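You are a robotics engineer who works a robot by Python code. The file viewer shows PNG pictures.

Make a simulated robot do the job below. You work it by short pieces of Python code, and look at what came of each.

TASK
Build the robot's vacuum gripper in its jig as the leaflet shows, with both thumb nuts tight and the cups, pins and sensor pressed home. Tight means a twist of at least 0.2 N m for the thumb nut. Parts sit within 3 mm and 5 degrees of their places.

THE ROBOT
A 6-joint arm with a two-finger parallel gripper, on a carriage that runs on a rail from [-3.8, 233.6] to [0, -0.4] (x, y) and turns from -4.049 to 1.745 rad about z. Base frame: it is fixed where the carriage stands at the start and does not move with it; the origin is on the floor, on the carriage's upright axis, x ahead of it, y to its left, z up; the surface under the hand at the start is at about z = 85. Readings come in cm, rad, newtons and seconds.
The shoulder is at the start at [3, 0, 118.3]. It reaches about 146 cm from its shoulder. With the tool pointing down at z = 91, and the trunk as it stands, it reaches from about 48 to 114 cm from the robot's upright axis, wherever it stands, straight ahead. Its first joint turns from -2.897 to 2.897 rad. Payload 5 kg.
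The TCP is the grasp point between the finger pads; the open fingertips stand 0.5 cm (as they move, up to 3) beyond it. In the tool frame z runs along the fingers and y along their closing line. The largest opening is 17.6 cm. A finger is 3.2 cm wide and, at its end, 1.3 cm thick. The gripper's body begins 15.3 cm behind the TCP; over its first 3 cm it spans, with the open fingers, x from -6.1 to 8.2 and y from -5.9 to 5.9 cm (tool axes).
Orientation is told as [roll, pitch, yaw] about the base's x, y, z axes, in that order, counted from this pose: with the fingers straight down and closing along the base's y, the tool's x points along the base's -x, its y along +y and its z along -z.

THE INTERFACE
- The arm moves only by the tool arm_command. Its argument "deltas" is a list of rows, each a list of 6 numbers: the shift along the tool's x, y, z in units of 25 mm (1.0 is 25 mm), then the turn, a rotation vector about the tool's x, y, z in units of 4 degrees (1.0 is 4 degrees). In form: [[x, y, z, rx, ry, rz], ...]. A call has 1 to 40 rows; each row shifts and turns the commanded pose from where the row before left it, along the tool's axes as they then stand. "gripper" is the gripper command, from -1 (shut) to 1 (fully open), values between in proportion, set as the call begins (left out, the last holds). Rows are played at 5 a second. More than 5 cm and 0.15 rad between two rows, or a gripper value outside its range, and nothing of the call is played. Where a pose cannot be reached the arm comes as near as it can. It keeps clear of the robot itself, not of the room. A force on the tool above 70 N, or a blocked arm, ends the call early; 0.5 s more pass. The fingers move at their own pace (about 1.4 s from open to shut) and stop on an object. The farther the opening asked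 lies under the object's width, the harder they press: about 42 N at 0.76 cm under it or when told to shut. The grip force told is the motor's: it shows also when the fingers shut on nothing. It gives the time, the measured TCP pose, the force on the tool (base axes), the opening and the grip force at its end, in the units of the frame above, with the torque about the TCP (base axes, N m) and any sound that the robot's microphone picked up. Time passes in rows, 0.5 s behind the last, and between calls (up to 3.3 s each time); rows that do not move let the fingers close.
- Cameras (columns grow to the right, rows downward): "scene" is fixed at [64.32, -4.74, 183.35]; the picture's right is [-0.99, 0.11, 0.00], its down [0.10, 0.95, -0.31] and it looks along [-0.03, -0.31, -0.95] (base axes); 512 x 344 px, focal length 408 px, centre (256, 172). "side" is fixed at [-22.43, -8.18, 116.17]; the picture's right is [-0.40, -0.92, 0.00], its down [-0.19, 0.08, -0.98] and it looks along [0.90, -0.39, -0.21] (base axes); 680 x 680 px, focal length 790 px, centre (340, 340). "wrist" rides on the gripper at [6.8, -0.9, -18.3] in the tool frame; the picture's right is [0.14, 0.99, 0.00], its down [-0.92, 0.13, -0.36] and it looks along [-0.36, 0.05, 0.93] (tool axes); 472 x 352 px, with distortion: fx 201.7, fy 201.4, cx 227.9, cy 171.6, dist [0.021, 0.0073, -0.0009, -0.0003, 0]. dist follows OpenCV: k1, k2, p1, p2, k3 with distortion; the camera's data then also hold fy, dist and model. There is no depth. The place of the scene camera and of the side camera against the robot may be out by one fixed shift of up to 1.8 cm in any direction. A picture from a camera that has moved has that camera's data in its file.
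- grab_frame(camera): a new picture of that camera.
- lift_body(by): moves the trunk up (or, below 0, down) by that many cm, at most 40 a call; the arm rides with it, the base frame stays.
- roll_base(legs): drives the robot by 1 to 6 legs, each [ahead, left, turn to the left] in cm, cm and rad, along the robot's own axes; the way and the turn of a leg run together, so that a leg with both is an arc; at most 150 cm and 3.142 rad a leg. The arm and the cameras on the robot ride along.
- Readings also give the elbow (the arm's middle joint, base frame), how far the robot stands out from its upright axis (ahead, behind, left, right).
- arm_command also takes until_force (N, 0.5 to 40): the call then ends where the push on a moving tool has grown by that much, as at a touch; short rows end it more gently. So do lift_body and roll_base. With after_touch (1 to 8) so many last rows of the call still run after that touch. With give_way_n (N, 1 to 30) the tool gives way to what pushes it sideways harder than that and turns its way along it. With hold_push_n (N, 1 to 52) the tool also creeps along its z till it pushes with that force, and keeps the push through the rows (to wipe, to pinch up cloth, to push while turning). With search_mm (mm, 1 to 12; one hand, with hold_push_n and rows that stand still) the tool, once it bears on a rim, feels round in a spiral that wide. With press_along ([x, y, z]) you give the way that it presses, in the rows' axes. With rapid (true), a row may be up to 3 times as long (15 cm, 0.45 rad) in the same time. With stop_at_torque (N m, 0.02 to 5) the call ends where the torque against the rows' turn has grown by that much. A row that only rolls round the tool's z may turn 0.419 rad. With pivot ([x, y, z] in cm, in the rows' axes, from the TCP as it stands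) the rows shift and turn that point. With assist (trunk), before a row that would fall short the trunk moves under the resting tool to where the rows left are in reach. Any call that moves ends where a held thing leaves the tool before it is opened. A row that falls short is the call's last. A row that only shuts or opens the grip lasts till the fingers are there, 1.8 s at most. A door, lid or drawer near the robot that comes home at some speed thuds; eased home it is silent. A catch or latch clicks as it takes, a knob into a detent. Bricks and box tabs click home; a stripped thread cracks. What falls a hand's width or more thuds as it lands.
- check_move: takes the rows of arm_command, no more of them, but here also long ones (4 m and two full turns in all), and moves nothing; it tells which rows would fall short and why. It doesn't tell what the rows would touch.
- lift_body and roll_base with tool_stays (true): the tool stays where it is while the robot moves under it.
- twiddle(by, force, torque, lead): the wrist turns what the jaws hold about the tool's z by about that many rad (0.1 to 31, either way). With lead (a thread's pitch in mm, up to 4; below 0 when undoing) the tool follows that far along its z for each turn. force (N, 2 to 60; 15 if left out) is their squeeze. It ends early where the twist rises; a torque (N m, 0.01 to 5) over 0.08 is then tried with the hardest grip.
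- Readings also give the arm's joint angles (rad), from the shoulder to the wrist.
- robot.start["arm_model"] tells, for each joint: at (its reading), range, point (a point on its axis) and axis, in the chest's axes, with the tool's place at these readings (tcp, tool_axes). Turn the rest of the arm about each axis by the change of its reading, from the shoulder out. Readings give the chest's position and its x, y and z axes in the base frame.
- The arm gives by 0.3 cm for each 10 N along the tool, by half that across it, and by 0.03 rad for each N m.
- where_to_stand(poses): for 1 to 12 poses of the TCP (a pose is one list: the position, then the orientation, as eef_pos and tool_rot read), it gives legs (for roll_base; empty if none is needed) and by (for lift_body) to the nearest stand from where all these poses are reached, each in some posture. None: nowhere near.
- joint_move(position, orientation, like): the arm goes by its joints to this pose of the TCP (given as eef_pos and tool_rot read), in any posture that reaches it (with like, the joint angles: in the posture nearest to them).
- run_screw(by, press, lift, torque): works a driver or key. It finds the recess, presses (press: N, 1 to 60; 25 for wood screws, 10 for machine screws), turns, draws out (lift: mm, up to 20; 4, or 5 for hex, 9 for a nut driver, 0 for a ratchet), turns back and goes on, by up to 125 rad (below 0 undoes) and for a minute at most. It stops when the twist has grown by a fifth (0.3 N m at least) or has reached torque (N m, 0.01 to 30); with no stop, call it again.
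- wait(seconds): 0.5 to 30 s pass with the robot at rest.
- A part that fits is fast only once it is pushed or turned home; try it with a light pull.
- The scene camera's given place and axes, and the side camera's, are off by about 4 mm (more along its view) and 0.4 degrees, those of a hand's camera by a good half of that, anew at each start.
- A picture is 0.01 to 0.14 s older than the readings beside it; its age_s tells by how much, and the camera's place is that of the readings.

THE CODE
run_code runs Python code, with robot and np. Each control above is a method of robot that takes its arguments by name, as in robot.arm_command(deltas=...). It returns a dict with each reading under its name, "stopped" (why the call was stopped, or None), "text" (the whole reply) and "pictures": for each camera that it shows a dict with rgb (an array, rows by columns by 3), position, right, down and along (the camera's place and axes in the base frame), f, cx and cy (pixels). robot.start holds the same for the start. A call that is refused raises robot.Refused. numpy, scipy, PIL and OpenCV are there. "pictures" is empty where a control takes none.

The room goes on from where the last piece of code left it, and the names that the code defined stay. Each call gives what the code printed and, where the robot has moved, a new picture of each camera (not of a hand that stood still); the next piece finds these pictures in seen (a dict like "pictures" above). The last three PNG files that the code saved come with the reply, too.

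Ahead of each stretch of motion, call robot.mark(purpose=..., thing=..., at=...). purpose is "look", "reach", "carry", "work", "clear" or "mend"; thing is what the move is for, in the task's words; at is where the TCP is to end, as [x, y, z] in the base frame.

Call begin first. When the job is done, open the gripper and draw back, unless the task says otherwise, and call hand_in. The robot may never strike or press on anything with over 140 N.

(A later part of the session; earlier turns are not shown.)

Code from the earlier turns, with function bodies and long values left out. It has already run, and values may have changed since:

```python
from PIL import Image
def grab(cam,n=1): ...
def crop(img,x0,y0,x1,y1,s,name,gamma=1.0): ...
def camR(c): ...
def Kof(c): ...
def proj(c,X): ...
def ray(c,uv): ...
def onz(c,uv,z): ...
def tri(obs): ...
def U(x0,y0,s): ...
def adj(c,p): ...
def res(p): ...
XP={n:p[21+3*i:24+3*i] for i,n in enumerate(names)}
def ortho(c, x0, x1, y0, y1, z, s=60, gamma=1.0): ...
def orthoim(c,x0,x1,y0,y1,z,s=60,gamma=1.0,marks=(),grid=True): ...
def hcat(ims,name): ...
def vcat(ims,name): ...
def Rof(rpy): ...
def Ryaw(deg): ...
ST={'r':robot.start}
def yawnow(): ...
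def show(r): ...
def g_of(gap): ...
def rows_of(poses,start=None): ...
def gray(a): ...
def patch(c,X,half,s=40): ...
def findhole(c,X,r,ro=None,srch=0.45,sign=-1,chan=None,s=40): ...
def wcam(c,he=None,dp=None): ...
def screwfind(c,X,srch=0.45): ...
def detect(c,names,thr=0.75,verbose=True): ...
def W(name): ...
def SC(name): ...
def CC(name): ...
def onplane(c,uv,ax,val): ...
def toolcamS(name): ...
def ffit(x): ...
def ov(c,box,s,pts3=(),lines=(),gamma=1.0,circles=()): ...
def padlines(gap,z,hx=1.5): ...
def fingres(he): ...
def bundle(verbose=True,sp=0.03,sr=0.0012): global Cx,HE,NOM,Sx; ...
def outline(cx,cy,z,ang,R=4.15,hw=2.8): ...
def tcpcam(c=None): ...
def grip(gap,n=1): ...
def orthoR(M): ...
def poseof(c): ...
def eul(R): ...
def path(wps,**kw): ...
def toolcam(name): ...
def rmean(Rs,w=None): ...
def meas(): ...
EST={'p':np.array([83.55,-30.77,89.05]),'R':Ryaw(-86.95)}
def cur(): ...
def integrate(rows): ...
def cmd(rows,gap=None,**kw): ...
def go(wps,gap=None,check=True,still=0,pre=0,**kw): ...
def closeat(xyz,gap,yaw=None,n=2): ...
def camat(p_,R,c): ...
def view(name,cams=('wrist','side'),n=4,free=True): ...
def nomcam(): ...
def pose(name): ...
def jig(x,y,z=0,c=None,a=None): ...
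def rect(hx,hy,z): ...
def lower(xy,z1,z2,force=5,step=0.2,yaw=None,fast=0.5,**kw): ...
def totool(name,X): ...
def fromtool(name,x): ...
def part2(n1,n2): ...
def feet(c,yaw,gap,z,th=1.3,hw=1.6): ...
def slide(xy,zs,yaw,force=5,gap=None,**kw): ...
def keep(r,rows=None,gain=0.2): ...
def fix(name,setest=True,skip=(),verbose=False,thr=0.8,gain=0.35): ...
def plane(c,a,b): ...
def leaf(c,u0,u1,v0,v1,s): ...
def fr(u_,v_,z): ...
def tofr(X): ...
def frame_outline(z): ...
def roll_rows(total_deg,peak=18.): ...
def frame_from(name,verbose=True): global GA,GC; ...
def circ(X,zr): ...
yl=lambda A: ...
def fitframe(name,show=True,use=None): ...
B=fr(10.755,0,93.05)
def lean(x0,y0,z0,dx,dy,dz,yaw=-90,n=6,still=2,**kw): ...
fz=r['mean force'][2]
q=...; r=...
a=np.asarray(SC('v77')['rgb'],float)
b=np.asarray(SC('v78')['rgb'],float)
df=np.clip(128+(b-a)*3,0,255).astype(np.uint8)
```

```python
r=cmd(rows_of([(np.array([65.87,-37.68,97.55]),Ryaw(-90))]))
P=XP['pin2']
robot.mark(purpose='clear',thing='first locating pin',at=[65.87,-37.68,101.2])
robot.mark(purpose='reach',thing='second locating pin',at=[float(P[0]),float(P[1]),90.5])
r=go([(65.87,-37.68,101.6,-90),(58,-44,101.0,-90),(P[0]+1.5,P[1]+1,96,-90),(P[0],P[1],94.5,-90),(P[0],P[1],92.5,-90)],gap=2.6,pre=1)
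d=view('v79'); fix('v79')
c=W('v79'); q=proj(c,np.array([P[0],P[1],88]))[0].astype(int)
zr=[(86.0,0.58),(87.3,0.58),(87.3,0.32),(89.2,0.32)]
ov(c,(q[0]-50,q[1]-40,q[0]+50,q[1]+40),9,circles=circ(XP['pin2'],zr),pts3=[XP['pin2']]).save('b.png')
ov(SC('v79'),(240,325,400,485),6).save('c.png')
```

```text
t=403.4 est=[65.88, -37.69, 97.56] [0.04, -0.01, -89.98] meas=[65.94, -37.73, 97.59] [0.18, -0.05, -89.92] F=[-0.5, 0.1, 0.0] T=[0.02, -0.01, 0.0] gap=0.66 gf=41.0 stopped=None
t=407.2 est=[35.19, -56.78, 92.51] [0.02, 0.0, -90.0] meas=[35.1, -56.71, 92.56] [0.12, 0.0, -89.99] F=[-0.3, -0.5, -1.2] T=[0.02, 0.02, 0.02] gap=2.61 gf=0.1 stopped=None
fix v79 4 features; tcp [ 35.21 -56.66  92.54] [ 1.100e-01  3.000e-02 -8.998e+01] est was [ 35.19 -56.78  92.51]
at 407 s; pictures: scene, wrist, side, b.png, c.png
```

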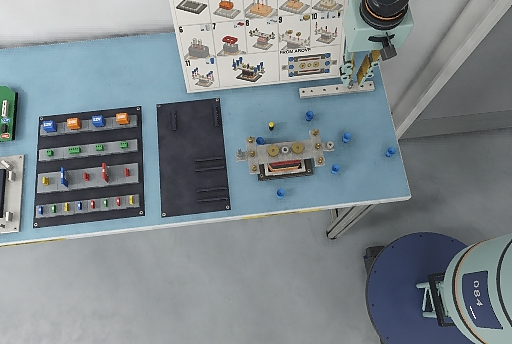

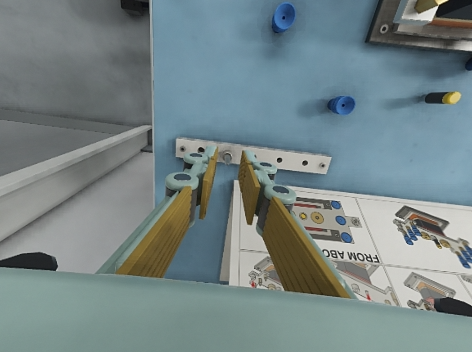

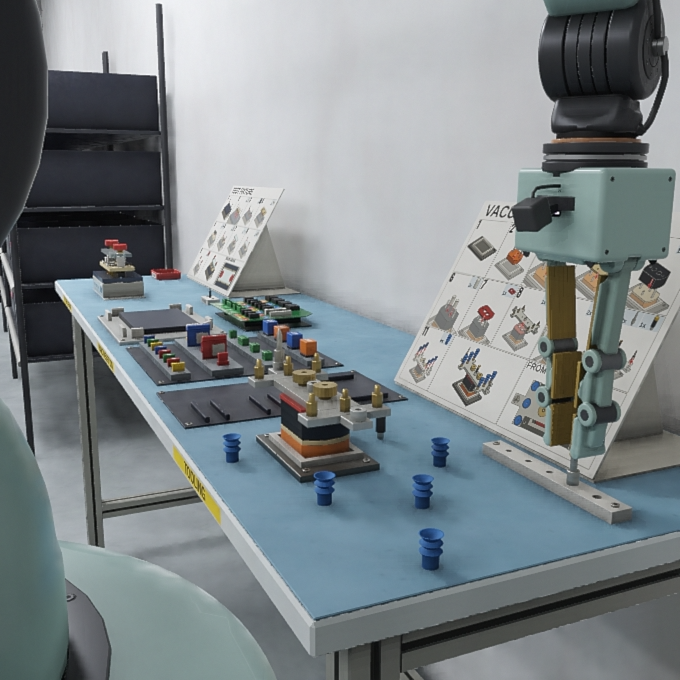

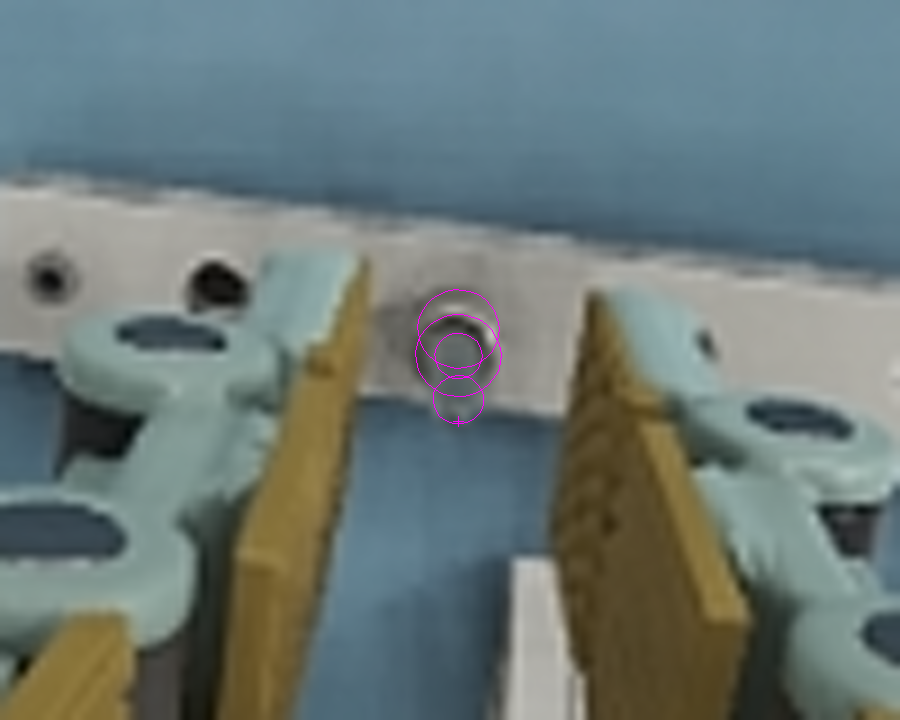

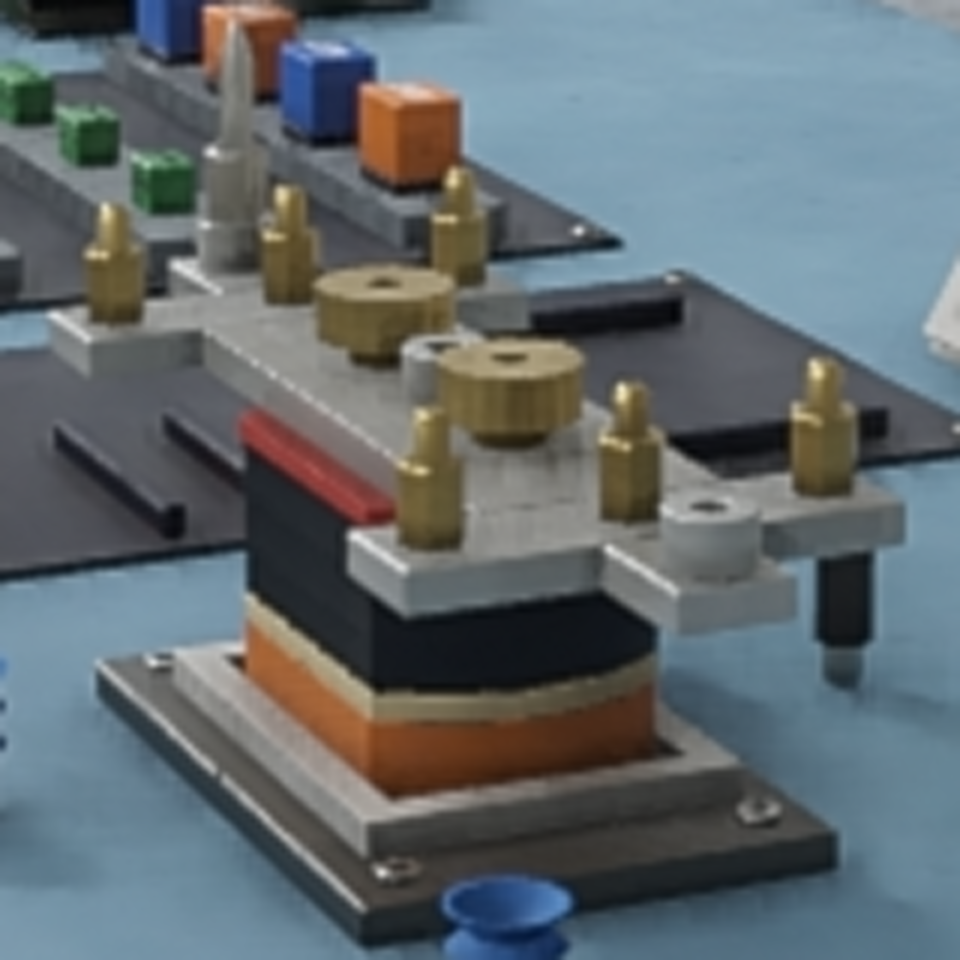

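```python
P=XP['pin2']
r=go([(P[0],P[1],90.5,-90)],gap=1.8)
r=closeat([P[0],P[1],None],0)
d=view('v80'); fix('v80')
pt=totool('v80',XP['pin2']); print('pin point in tool',pt)
o=fitframe('v77')
assert 0.55<r['finger_gap']<0.8
GC=np.array([55.16,-38.01,93.05]); GA=1.75
B=fr(-10.755,0,93.05); print(B)
p0=cur()[0]
robot.mark(purpose='carry',thing='second locating pin',at=[float(B[0]),float(B[1]),98.0])
r=go([(p0[0],p0[1],94.0,-90),(39.5,-47,99.8,-90),(B[0]-0.5,B[1]-1.0,100.8,-90),(B[0],B[1],100.3,-90),(B[0],B[1],99.2,-90)])
d=view('v81',n=6); fix('v81')
o=fitframe('v81')
c=W('v81'); q=proj(c,B)[0].astype(int)
ov(c,(q[0]-35,q[1]-45,q[0]+70,q[1]+45),9,circles=[(B,0.86),(B,0.35)]+[(fr(-7.75,v,94.33),0.2) for v in(-3.57,0,3.57)]+[(fr(-7.75,v,92.05),0.6) for v in(-3.57,0,3.57)]).save('a.png')
s=SC('v81'); q=proj(s,B)[0].astype(int)
stub=[(fromtool('v81',np.array([pt[0],0,z])),r_) for z,r_ in((3.25,0.58),(4.55,0.58),(5.47,0.28))]
hcat([ov(s,(q[0]-20,q[1]-33,q[0]+20,q[1]+17),18,circles=[(B,0.86),(B,0.33)]+stub),ov(s,(q[0]-20,q[1]-33,q[0]+20,q[1]+17),18)],'b.png')
```

```text
t=408.3 est=[35.2, -56.78, 90.52] [0.03, -0.01, -90.0] meas=[35.18, -56.67, 90.59] [0.13, -0.06, -90.0] F=[-0.4, 0.5, -0.4] T=[-0.01, 0.01, -0.04] gap=1.8 gf=0.1 stopped=None
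t=409.4 est=[35.2, -56.78, 90.52] [0.0, -0.02, -90.0] meas=[35.16, -56.7, 90.51] [-0.09, -0.05, -90.01] F=[-2.1, -0.4, -0.5] T=[-0.01, 0.09, 0.01] gap=0.67 gf=41.0 stopped=None
     {'mean force': [-2.85, 0.11, 0.27]}
fix v80 4 features; tcp [ 35.22 -56.69  90.52] [-3.000e-02 -4.000e-02 -8.995e+01] est was [ 35.2  -56.78  90.52]
pin point in tool [-0.11608464 -0.02314411  0.46773374]
c [ 55.118 -37.905  93.05 ] d [-0.137  0.005] 0.83
nf [ 58.005 -37.815  93.52 ] d [-0.129  0.032] 0.83
nn [ 52.212 -37.957  93.52 ] d [-0.163  0.015] 0.78
nfh [ 57.958 -37.881  93.52 ] d [-0.176 -0.034] 0.96
nnh [ 52.141 -37.999  93.52 ] d [-0.234 -0.026] 0.96
p2 [ 44.327 -38.197  93.05 ] d [-0.176 -0.053] 0.95
n+8+4 [ 62.788 -34.16   93.   ] d [-0.137  0.012] 0.93
[ 44.41001623 -38.33844171  93.05      ]
t=411.9 est=[44.41, -38.36, 99.2] [0.04, -0.0, -90.0] meas=[44.43, -38.44, 99.22] [0.21, -0.01, -90.02] F=[0.1, -0.8, -1.1] T=[-0.02, -0.03, 0.01] gap=0.67 gf=40.6 stopped=None
fix v81 5 features; tcp [ 44.54 -38.51  99.14] [ 1.800e-01 -7.000e-02 -8.998e+01] est was [ 44.41 -38.36  99.2 ]
c [ 55.23  -37.942  93.05 ] d [0.07  0.068] 0.86
nf [ 58.078 -37.842  93.52 ] d [0.039 0.08 ] 0.83
nn [ 52.295 -37.966  93.52 ] d [0.013 0.132] 0.85
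nfh [ 58.205 -37.899  93.52 ] d [0.167 0.023] 0.76
nnh [ 52.371 -38.043  93.52 ] d [0.09  0.055] 0.71
n+8+0 [ 63.321 -37.838  93.   ] d [ 0.415 -0.064] 0.71
n+8+4 [ 63.264 -34.208  93.   ] d [ 0.466 -0.003] 0.72
n-8+0 [ 47.507 -38.157  93.   ] d [0.093 0.09 ] 0.89
n-8+4 [ 47.405 -34.578  93.   ] d [0.101 0.101] 0.91
at 412 s; pictures: scene, wrist, side, a.png, b.png
```

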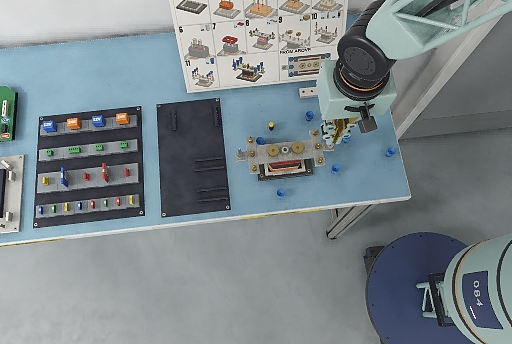

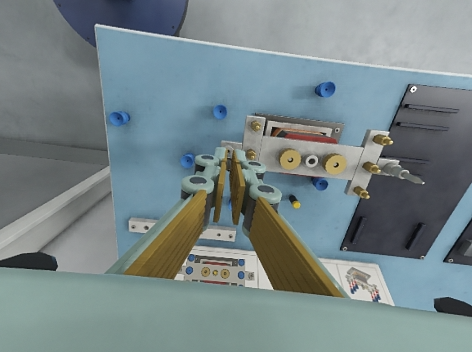

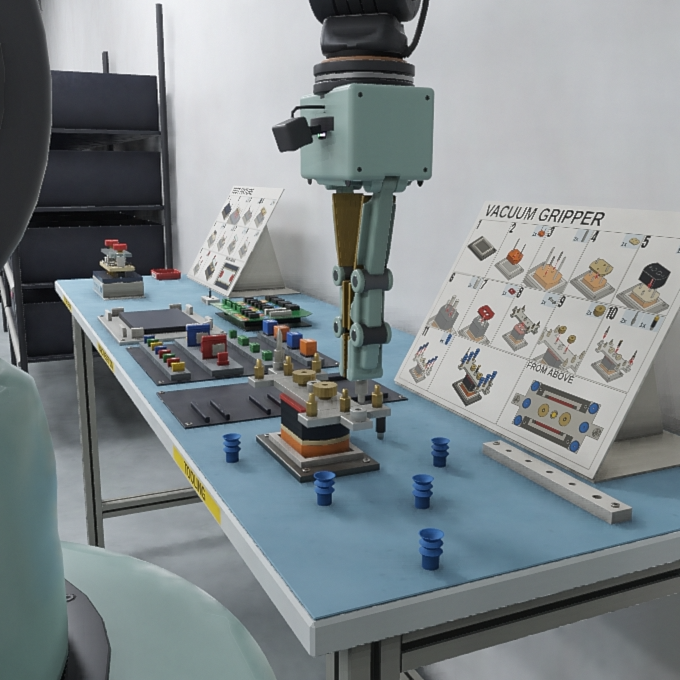

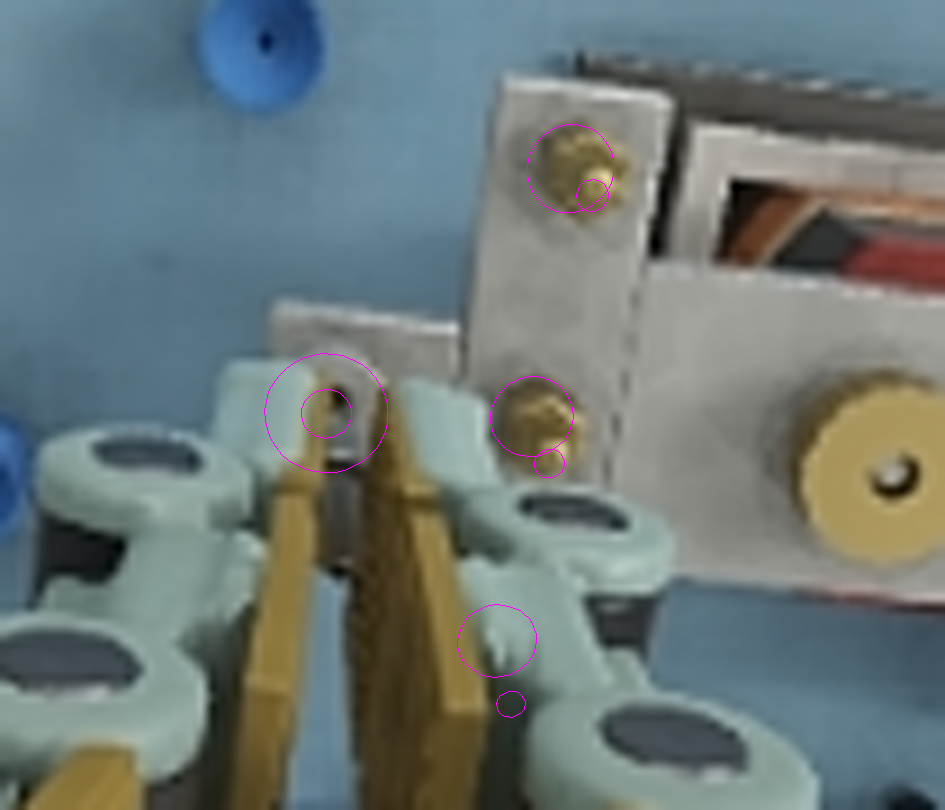

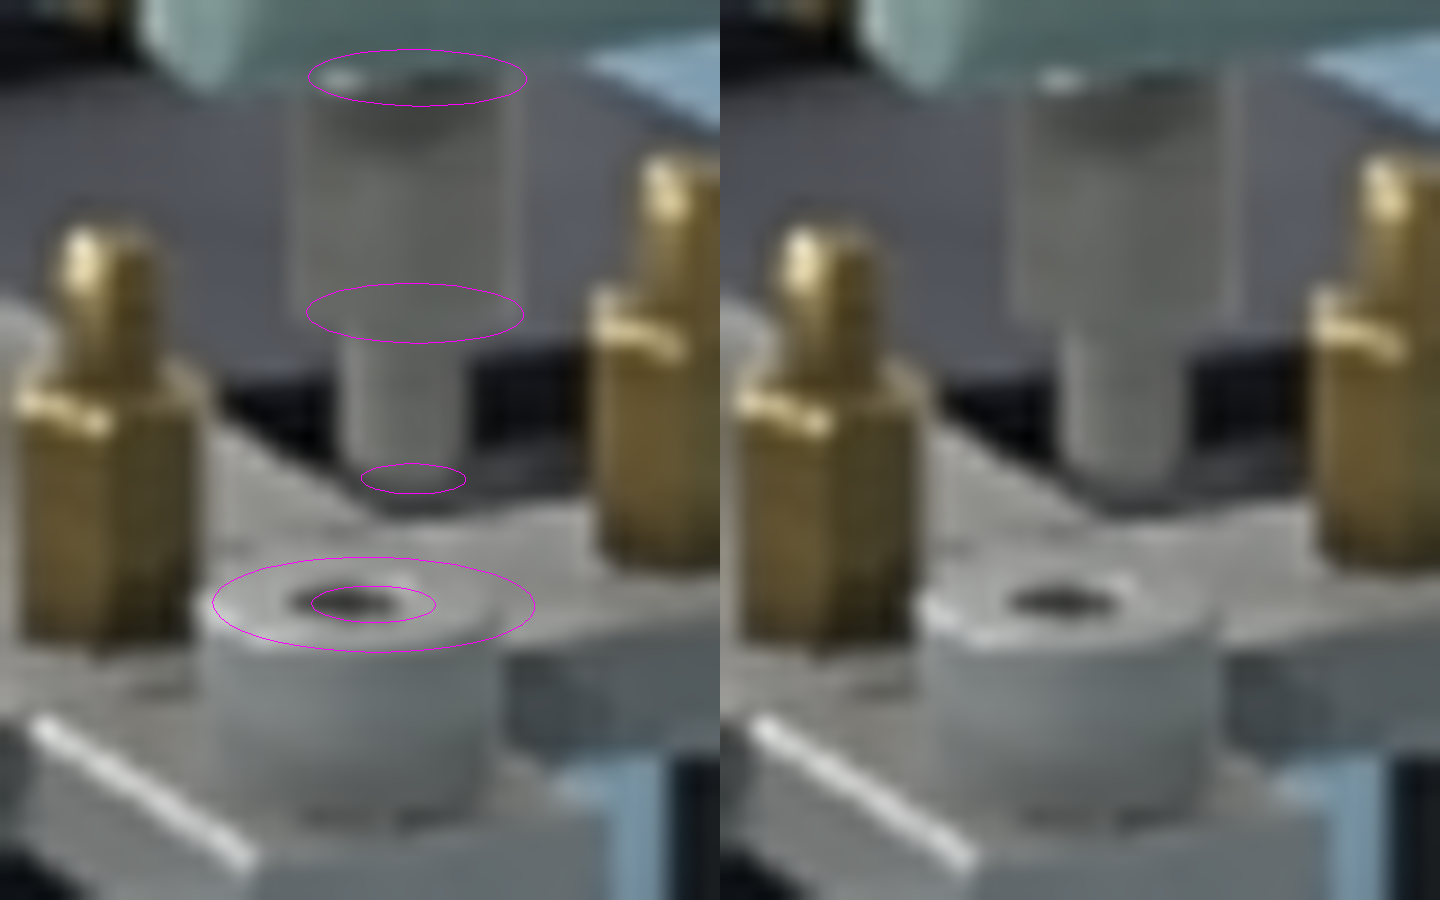

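```python
r=slide((44.45,-38.13),[(98.75,0.16),(98.05,0.12)],-90,force=4)
d=view('v82',free=False); fix('v82',setest=False)
s=SC('v82'); q=proj(s,B)[0].astype(int)
ov(s,(q[0]-20,q[1]-33,q[0]+20,q[1]+17),18).save('a.png')
```

```text
t=414.4 est=[44.45, -38.13, 98.19] [0.0, 0.0, -90.0] meas=[44.37, -38.16, 98.19] [0.22, -0.01, -89.97] F=[0.9, 0.8, -2.9] T=[0.02, -0.13, 0.01] gap=0.67 gf=41.0 stopped=stopped in row 9: the force on the tool changed by as much as was aske
fix v82 5 features; tcp [ 44.42 -38.15  98.13] [ 2.200e-01 -1.000e-02 -8.992e+01] est was [ 44.45 -38.13  98.19]
at 414 s; pictures: scene, wrist, side, a.png
```

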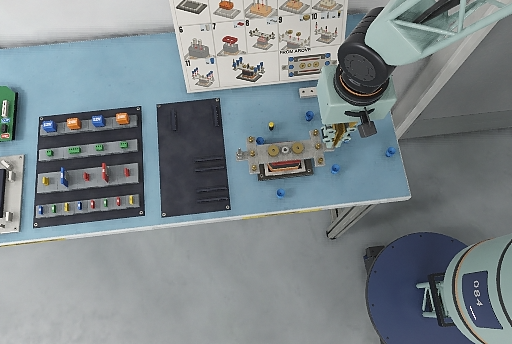

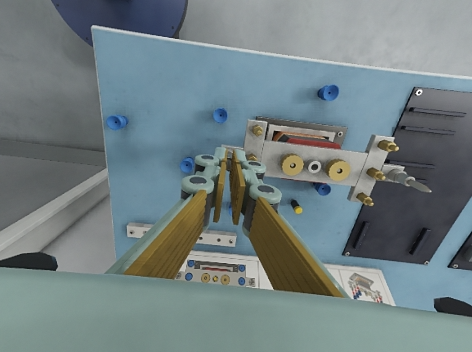

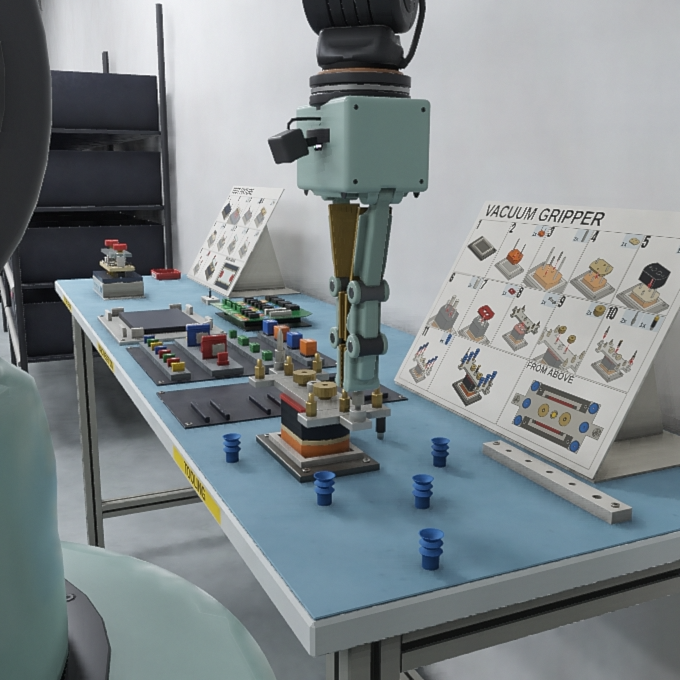

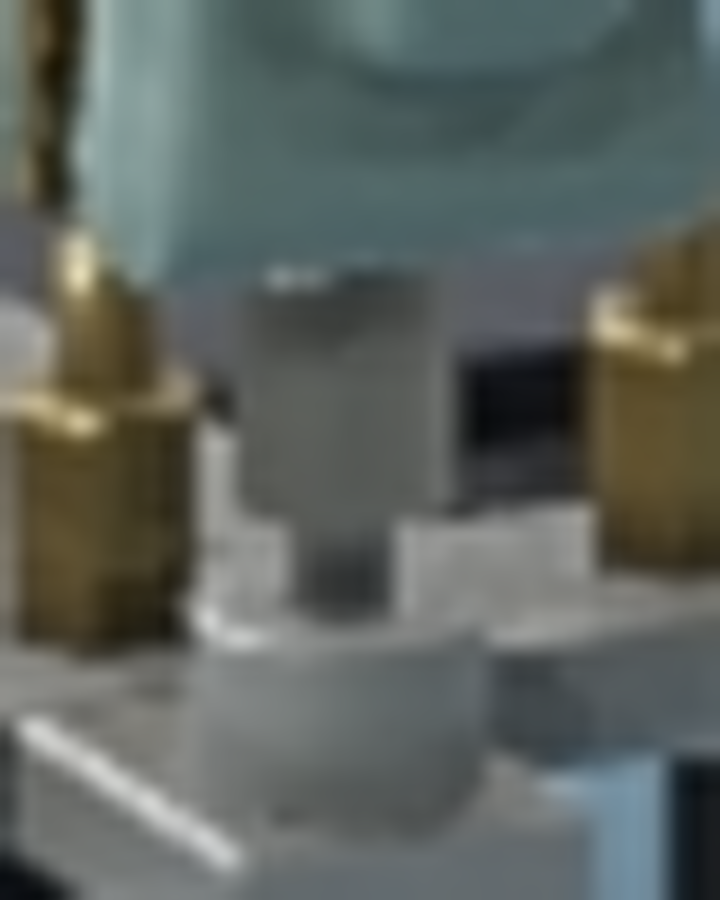

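```python
robot.mark(purpose='work',thing='second locating pin',at=[44.6,-38.13,97.6])
EST['p'][2]=98.15
r=lean(44.47,-38.13,98.12,0.44,0.01,-0.92,n=7)
d=view('v83',free=False,n=4); fix('v83',setest=False)
q=proj(SC('v83'),B)[0].astype(int)
hcat([ov(SC(n),(q[0]-20,q[1]-25,q[0]+20,q[1]+17),16) for n in('v82','v83')],'a.png')
vcat([ov(SC(n),(240,345,400,485),5) for n in('v82','v83')],'b.png')
```

```text
t=416.3 est=[44.91, -38.12, 97.2] [0.0, 0.0, -90.0] meas=[44.57, -38.05, 97.65] [-0.8, 0.11, -90.0] F=[-9.0, -1.1, 11.8] T=[0.0, 0.34, -0.01] gap=0.67 gf=40.7 stopped=None
     {'mean force': [-8.56, -0.49, 11.52], 'heard': 'snap'}
fix v83 5 features; tcp [ 44.58 -38.1   97.57] [-8.300e-01  6.000e-02 -9.001e+01] est was [ 44.91 -38.12  97.2 ]
at 416 s; pictures: scene, wrist, side, a.png, b.png
```

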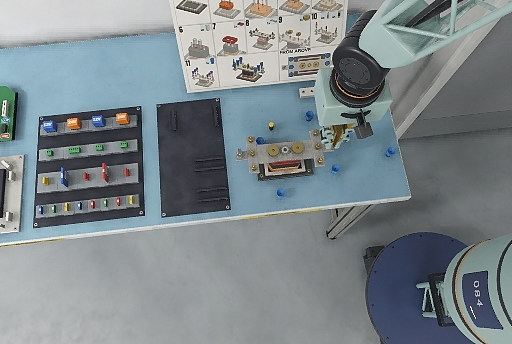

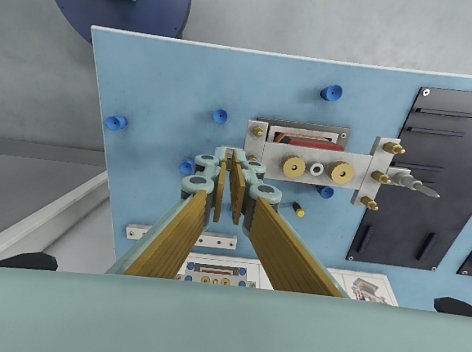

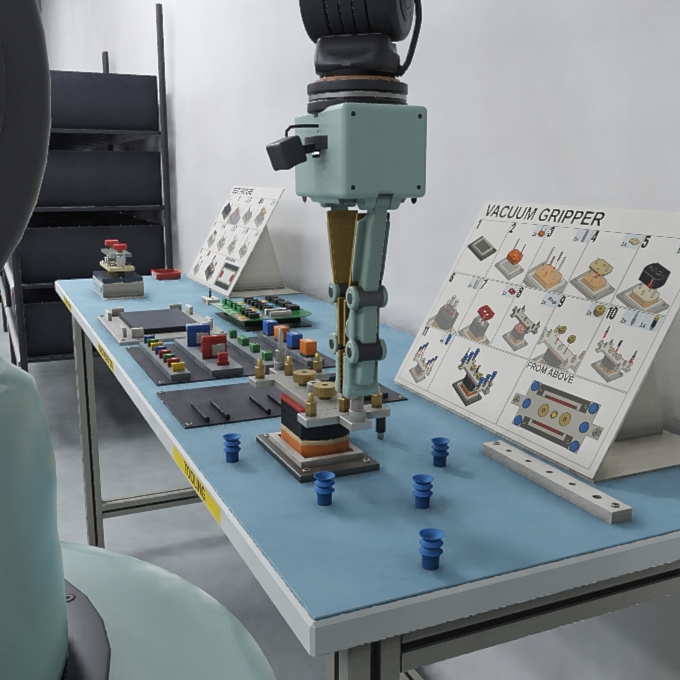

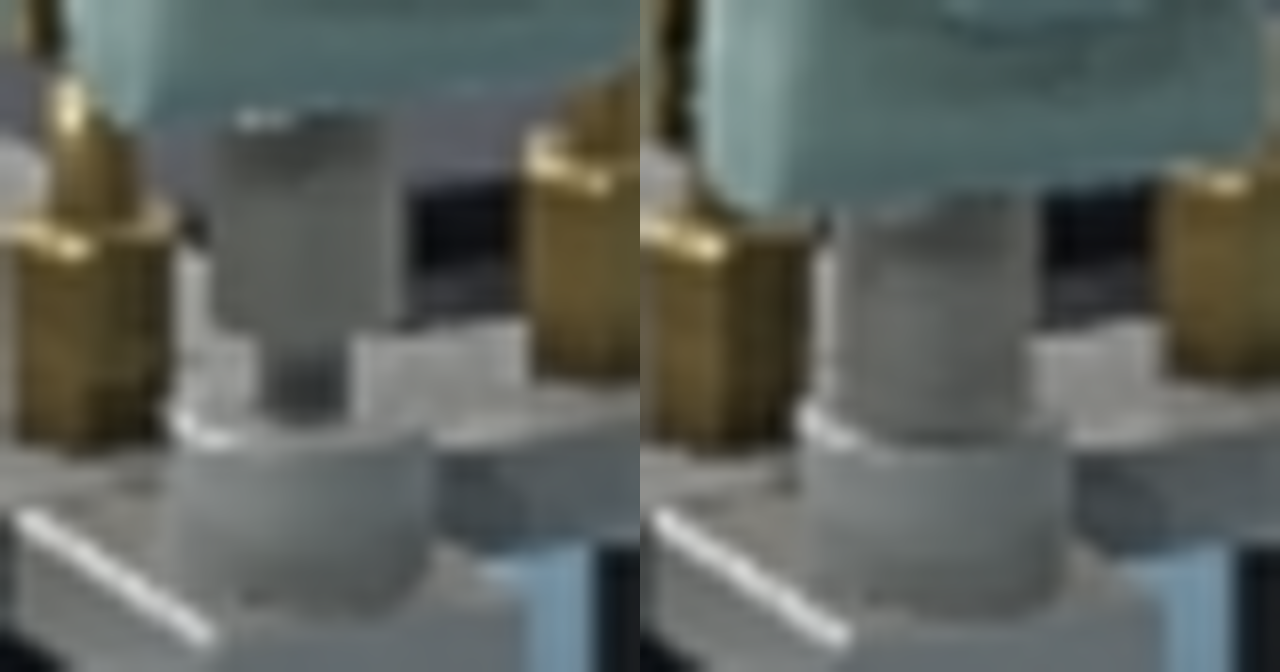

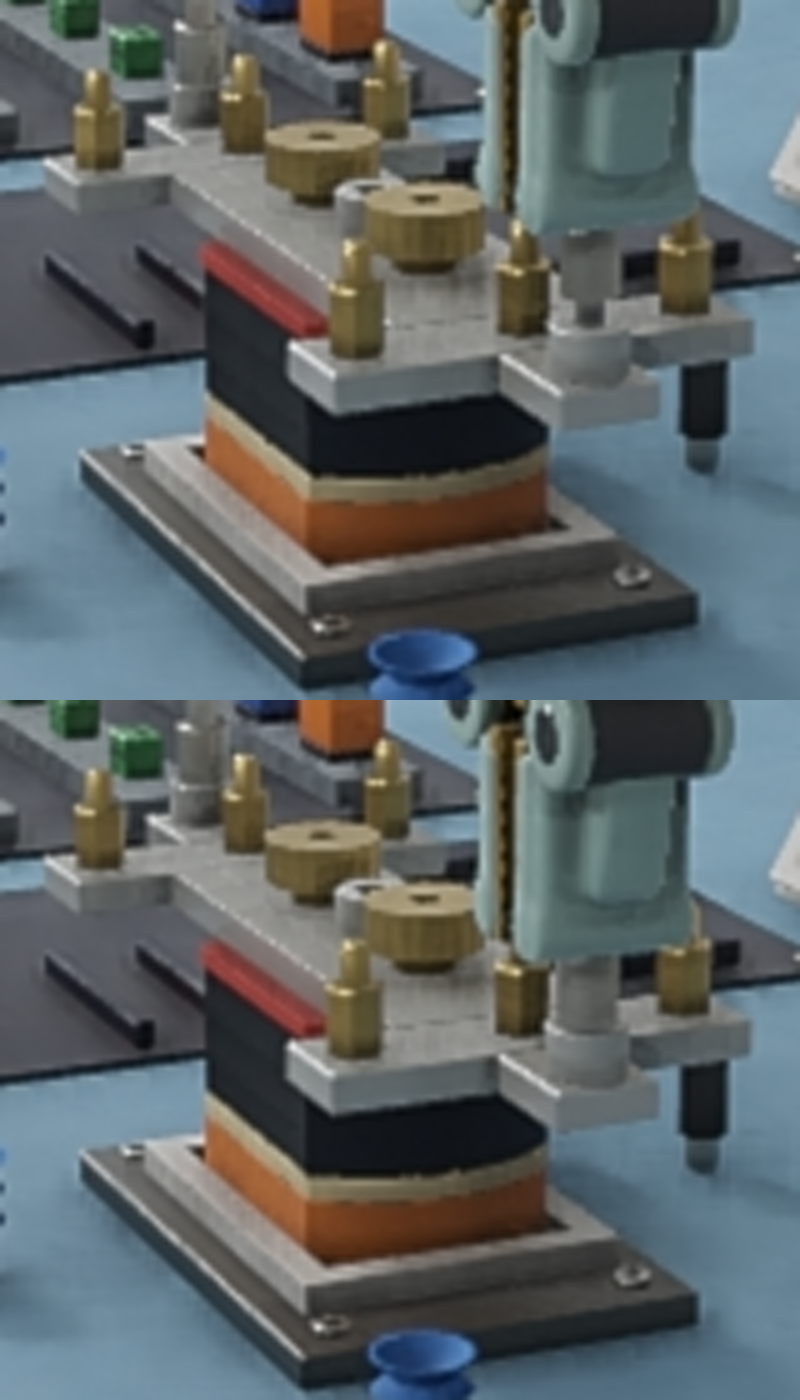

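```python
r=lean(44.91,-38.12,97.2,-0.38,0.0,0.56,n=3,still=2)
d=view('v84',free=False,n=4)
q=proj(SC('v84'),B)[0].astype(int)
hcat([ov(SC(n),(q[0]-20,q[1]-25,q[0]+20,q[1]+17),16) for n in('v83','v84')],'a.png')
```

```text
t=417.5 est=[44.51, -38.13, 97.74] [-0.02, 0.0, -89.99] meas=[44.45, -38.16, 97.64] [-0.09, 0.01, -89.96] F=[0.2, 1.0, -2.1] T=[0.01, -0.01, 0.0] gap=0.67 gf=40.5 stopped=None
     {'mean force': [-0.78, 0.44, -2.29]}
at 418 s; pictures: scene, wrist, side, a.png
```

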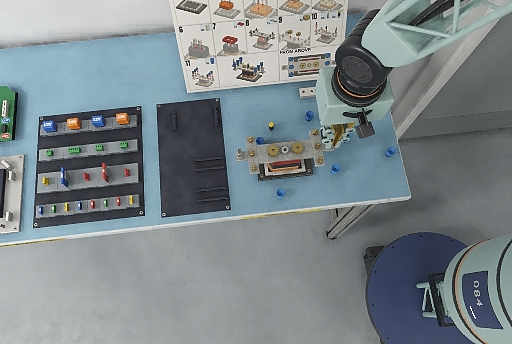

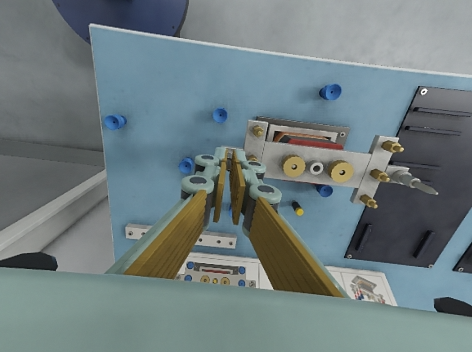

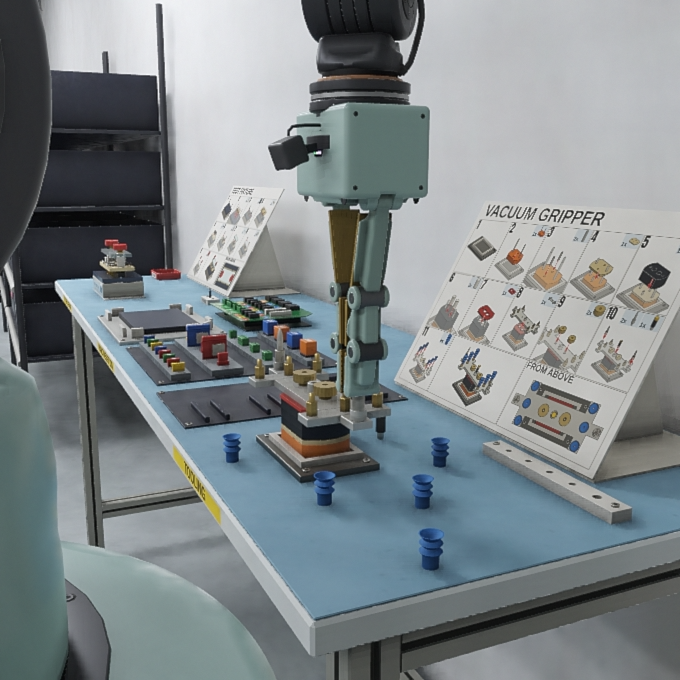

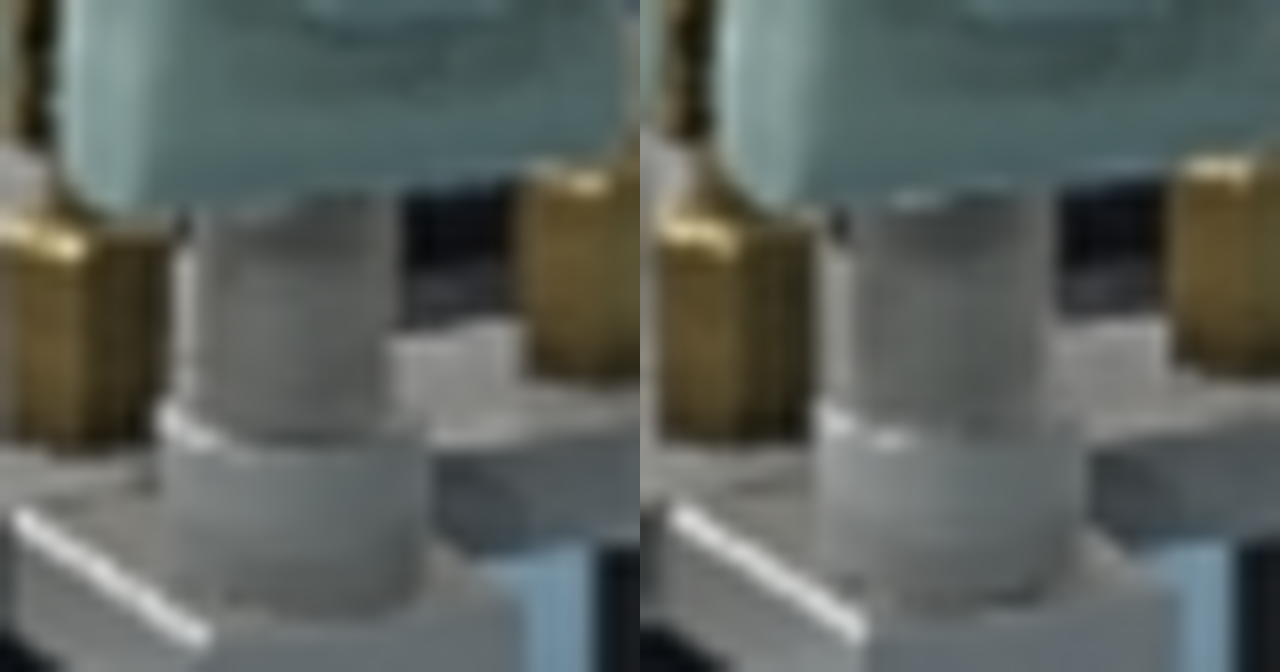

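```python
P=XP['sensor']; p0=cur()[0]
robot.mark(purpose='clear',thing='second locating pin',at=[44.5,-38.13,101.0])
robot.mark(purpose='reach',thing='sensor',at=[float(P[0]),float(P[1]),89.6])
r=go([(p0[0],p0[1],101.4,-90),(50,-45,100.8,-90),(P[0],P[1]-0.3,96.5,-90),(P[0],P[1],94.5,-90),(P[0],P[1],92.2,-90)],gap=2.7,pre=1)
d=view('v85',n=6); fix('v85')
c=W('v85'); q=proj(c,P)[0].astype(int)
Y,qq,s_=findhole(c,np.array([P[0],P[1],88.1]),0.66,0.95,sign=1,chan=lambda A:A[...,0]+A[...,1]-2*A[...,2]); print(Y,s_)
ov(c,(q[0]-60,q[1]-70,q[0]+60,q[1]+30),8,circles=circ(P,[(88.25,0.66),(85.65,0.56)]),lines=feet(P,-90,2.7,86.5)).save('a.png')
o=fitframe('v85')
```

```text
t=420.3 est=[57.3, -47.08, 92.21] [-0.05, 0.03, -90.0] meas=[57.19, -47.13, 92.26] [-0.27, 0.13, -89.99] F=[-0.1, -0.1, -0.6] T=[-0.02, 0.03, -0.01] gap=2.69 gf=0.1 stopped=None
fix v85 5 features; tcp [ 57.23 -47.08  92.28] [-2.100e-01  8.000e-02 -8.999e+01] est was [ 57.3  -47.08  92.21]
[ 57.28643452 -46.99707877  88.1       ] 0.9243272542953491
c [ 55.27 -38.05  93.05] d [ 0.11 -0.04] 0.8
nf [ 58.133 -37.916  93.52 ] d [0.094 0.006] 0.89
nn [ 52.333 -38.026  93.52 ] d [0.051 0.072] 0.88
nfh [ 58.132 -37.918  93.52 ] d [0.093 0.004] 0.92
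nnh [ 52.314 -38.026  93.52 ] d [0.033 0.072] 0.96
n+8-4 [ 63.186 -41.448  93.   ] d [ 0.17  -0.106] 0.84
n+8+0 [ 63.186 -37.799  93.   ] d [ 0.28  -0.026] 0.91
n+8+4 [ 63.129 -34.121  93.   ] d [0.332 0.084] 0.77
n-8-4 [ 47.398 -41.79   93.   ] d [-0.125  0.025] 0.74
n-8+0 [ 47.27  -38.131  93.   ] d [-0.144  0.116] 0.8
at 420 s; pictures: scene, wrist, side, a.png
```

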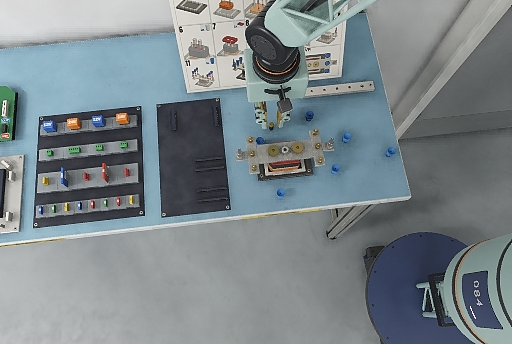

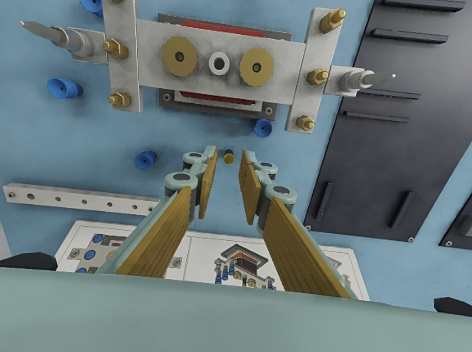

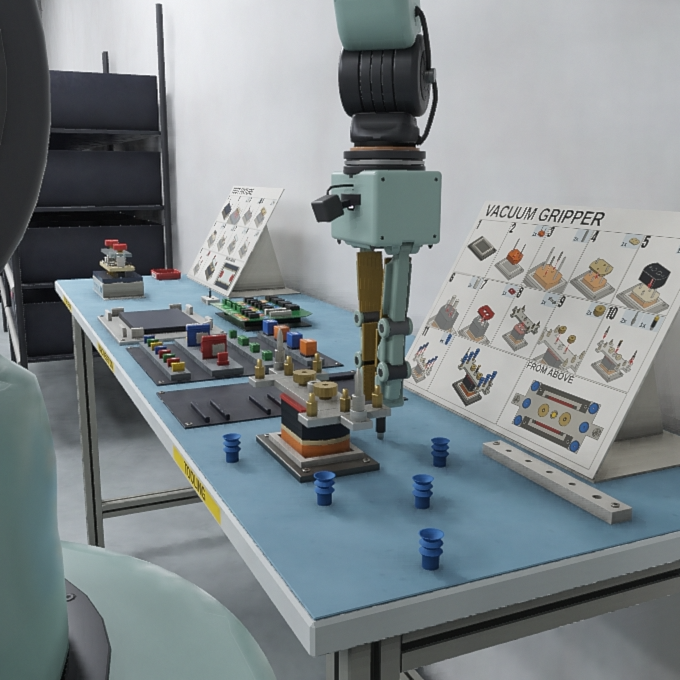

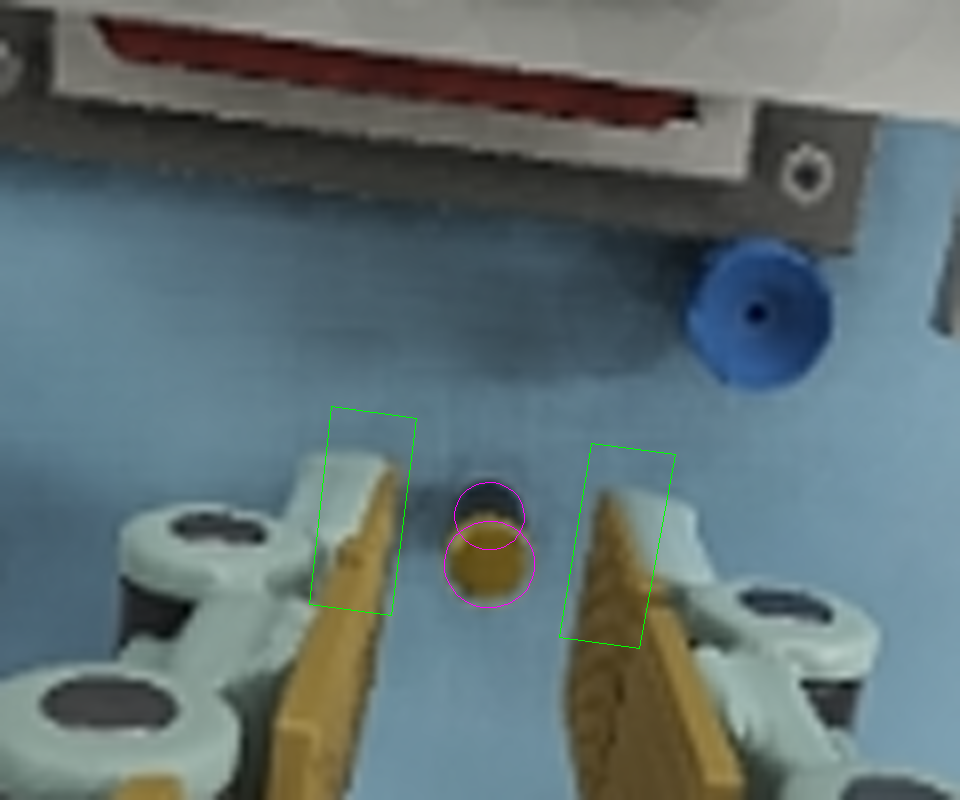

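```python
P=np.array([57.32,-47.03,88.25])
r=go([(P[0],P[1],89.6,-90)],gap=2.1)
r=closeat([P[0],P[1],None],0)
d=view('v86'); fix('v86')
ych=lambda A:A[...,0]+A[...,1]-2*A[...,2]
st=totool('v86',P); print('cap top in tool',st)
c=W('v86'); q=proj(c,P)[0].astype(int)
i1=ov(c,(q[0]-25,q[1]-35,q[0]+25,q[1]+20),12,circles=circ(P,[(88.25,0.66),(85.65,0.56)]))
s=SC('v86'); q=proj(s,P-[0,0,2])[0].astype(int)
i2=ov(s,(q[0]-22,q[1]-30,q[0]+22,q[1]+25),12,circles=circ(P,[(84.8,0.39),(85.65,0.56)]))
hcat([i1,i2],'c.png')
assert 1.0<r['finger_gap']<1.5
GC=np.array([55.23,-37.99,93.05]); GA=1.1
B=fr(0,0,93.05)
p0=cur()[0]
robot.mark(purpose='carry',thing='sensor',at=[float(B[0]),float(B[1]),97.4])
r=go([(p0[0],p0[1],95.0,-90),(56.8,-45.0,99.3,-90),(B[0],B[1]-0.3,99.8,-90),(B[0],B[1],98.6,-90)])
d=view('v87',n=6); fix('v87')
o=fitframe('v87')
c=W('v87'); q=proj(c,B)[0].astype(int)
ov(c,(q[0]-50,q[1]-35,q[0]+50,q[1]+45),9,circles=[(B,0.86),(B,0.35)]+[(fr(u,0,93.52),1.27) for u in(-2.88,2.88)]).save('a.png')
s=SC('v87'); q=proj(s,B)[0].astype(int)
stub=[(fromtool('v87',np.array([st[0],0,st[2]+z])),r_) for z,r_ in((2.6,0.56),(3.45,0.39))]
hcat([ov(s,(q[0]-20,q[1]-33,q[0]+20,q[1]+17),18,circles=[(B,0.86),(B,0.38)]+stub),ov(s,(q[0]-20,q[1]-33,q[0]+20,q[1]+17),18)],'b.png')
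```

```text
t=421.4 est=[57.32, -47.02, 89.6] [0.05, 0.01, -89.99] meas=[57.32, -46.97, 89.59] [0.24, 0.06, -89.96] F=[0.0, 0.1, 1.1] T=[-0.06, -0.04, 0.01] gap=2.07 gf=0.1 stopped=None
t=422.5 est=[57.32, -47.02, 89.59] [0.08, 0.03, -89.99] meas=[57.32, -46.97, 89.55] [0.23, 0.08, -90.01] F=[-0.1, -0.5, -0.1] T=[0.03, -0.02, -0.01] gap=1.19 gf=41.6 stopped=None
     {'mean force': [0.12, 0.51, -0.34]}
fix v86 4 features; tcp [ 57.33 -46.97  89.52] [  0.18   0.09 -89.98] est was [ 57.32 -47.02  89.59]
cap top in tool [-0.06382258 -0.01477371  1.26808809]
t=424.5 est=[55.21, -38.02, 98.62] [-0.05, -0.01, -90.0] meas=[55.12, -38.13, 98.7] [-0.24, -0.06, -90.01] F=[0.5, 0.4, -0.1] T=[-0.02, 0.06, 0.0] gap=1.19 gf=40.9 stopped=None
fix v87 4 features; tcp [ 55.2  -38.12  98.69] [-1.400e-01 -8.000e-02 -8.999e+01] est was [ 55.21 -38.02  98.62]
n+8+0 [ 63.154 -37.961  93.   ] d [ 0.176 -0.119] 0.87
n+8+4 [ 62.982 -34.284  93.   ] d [ 0.072 -0.012] 0.85
n-8-4 [ 47.428 -41.843  93.   ] d [-0.122 -0.135] 0.75
n-8+0 [ 47.396 -38.232  93.   ] d [-0.086 -0.094] 0.86
n-8+4 [ 47.375 -34.602  93.   ] d [-0.037 -0.032] 0.88
at 424 s; pictures: scene, wrist, side, c.png, a.png, b.png
```

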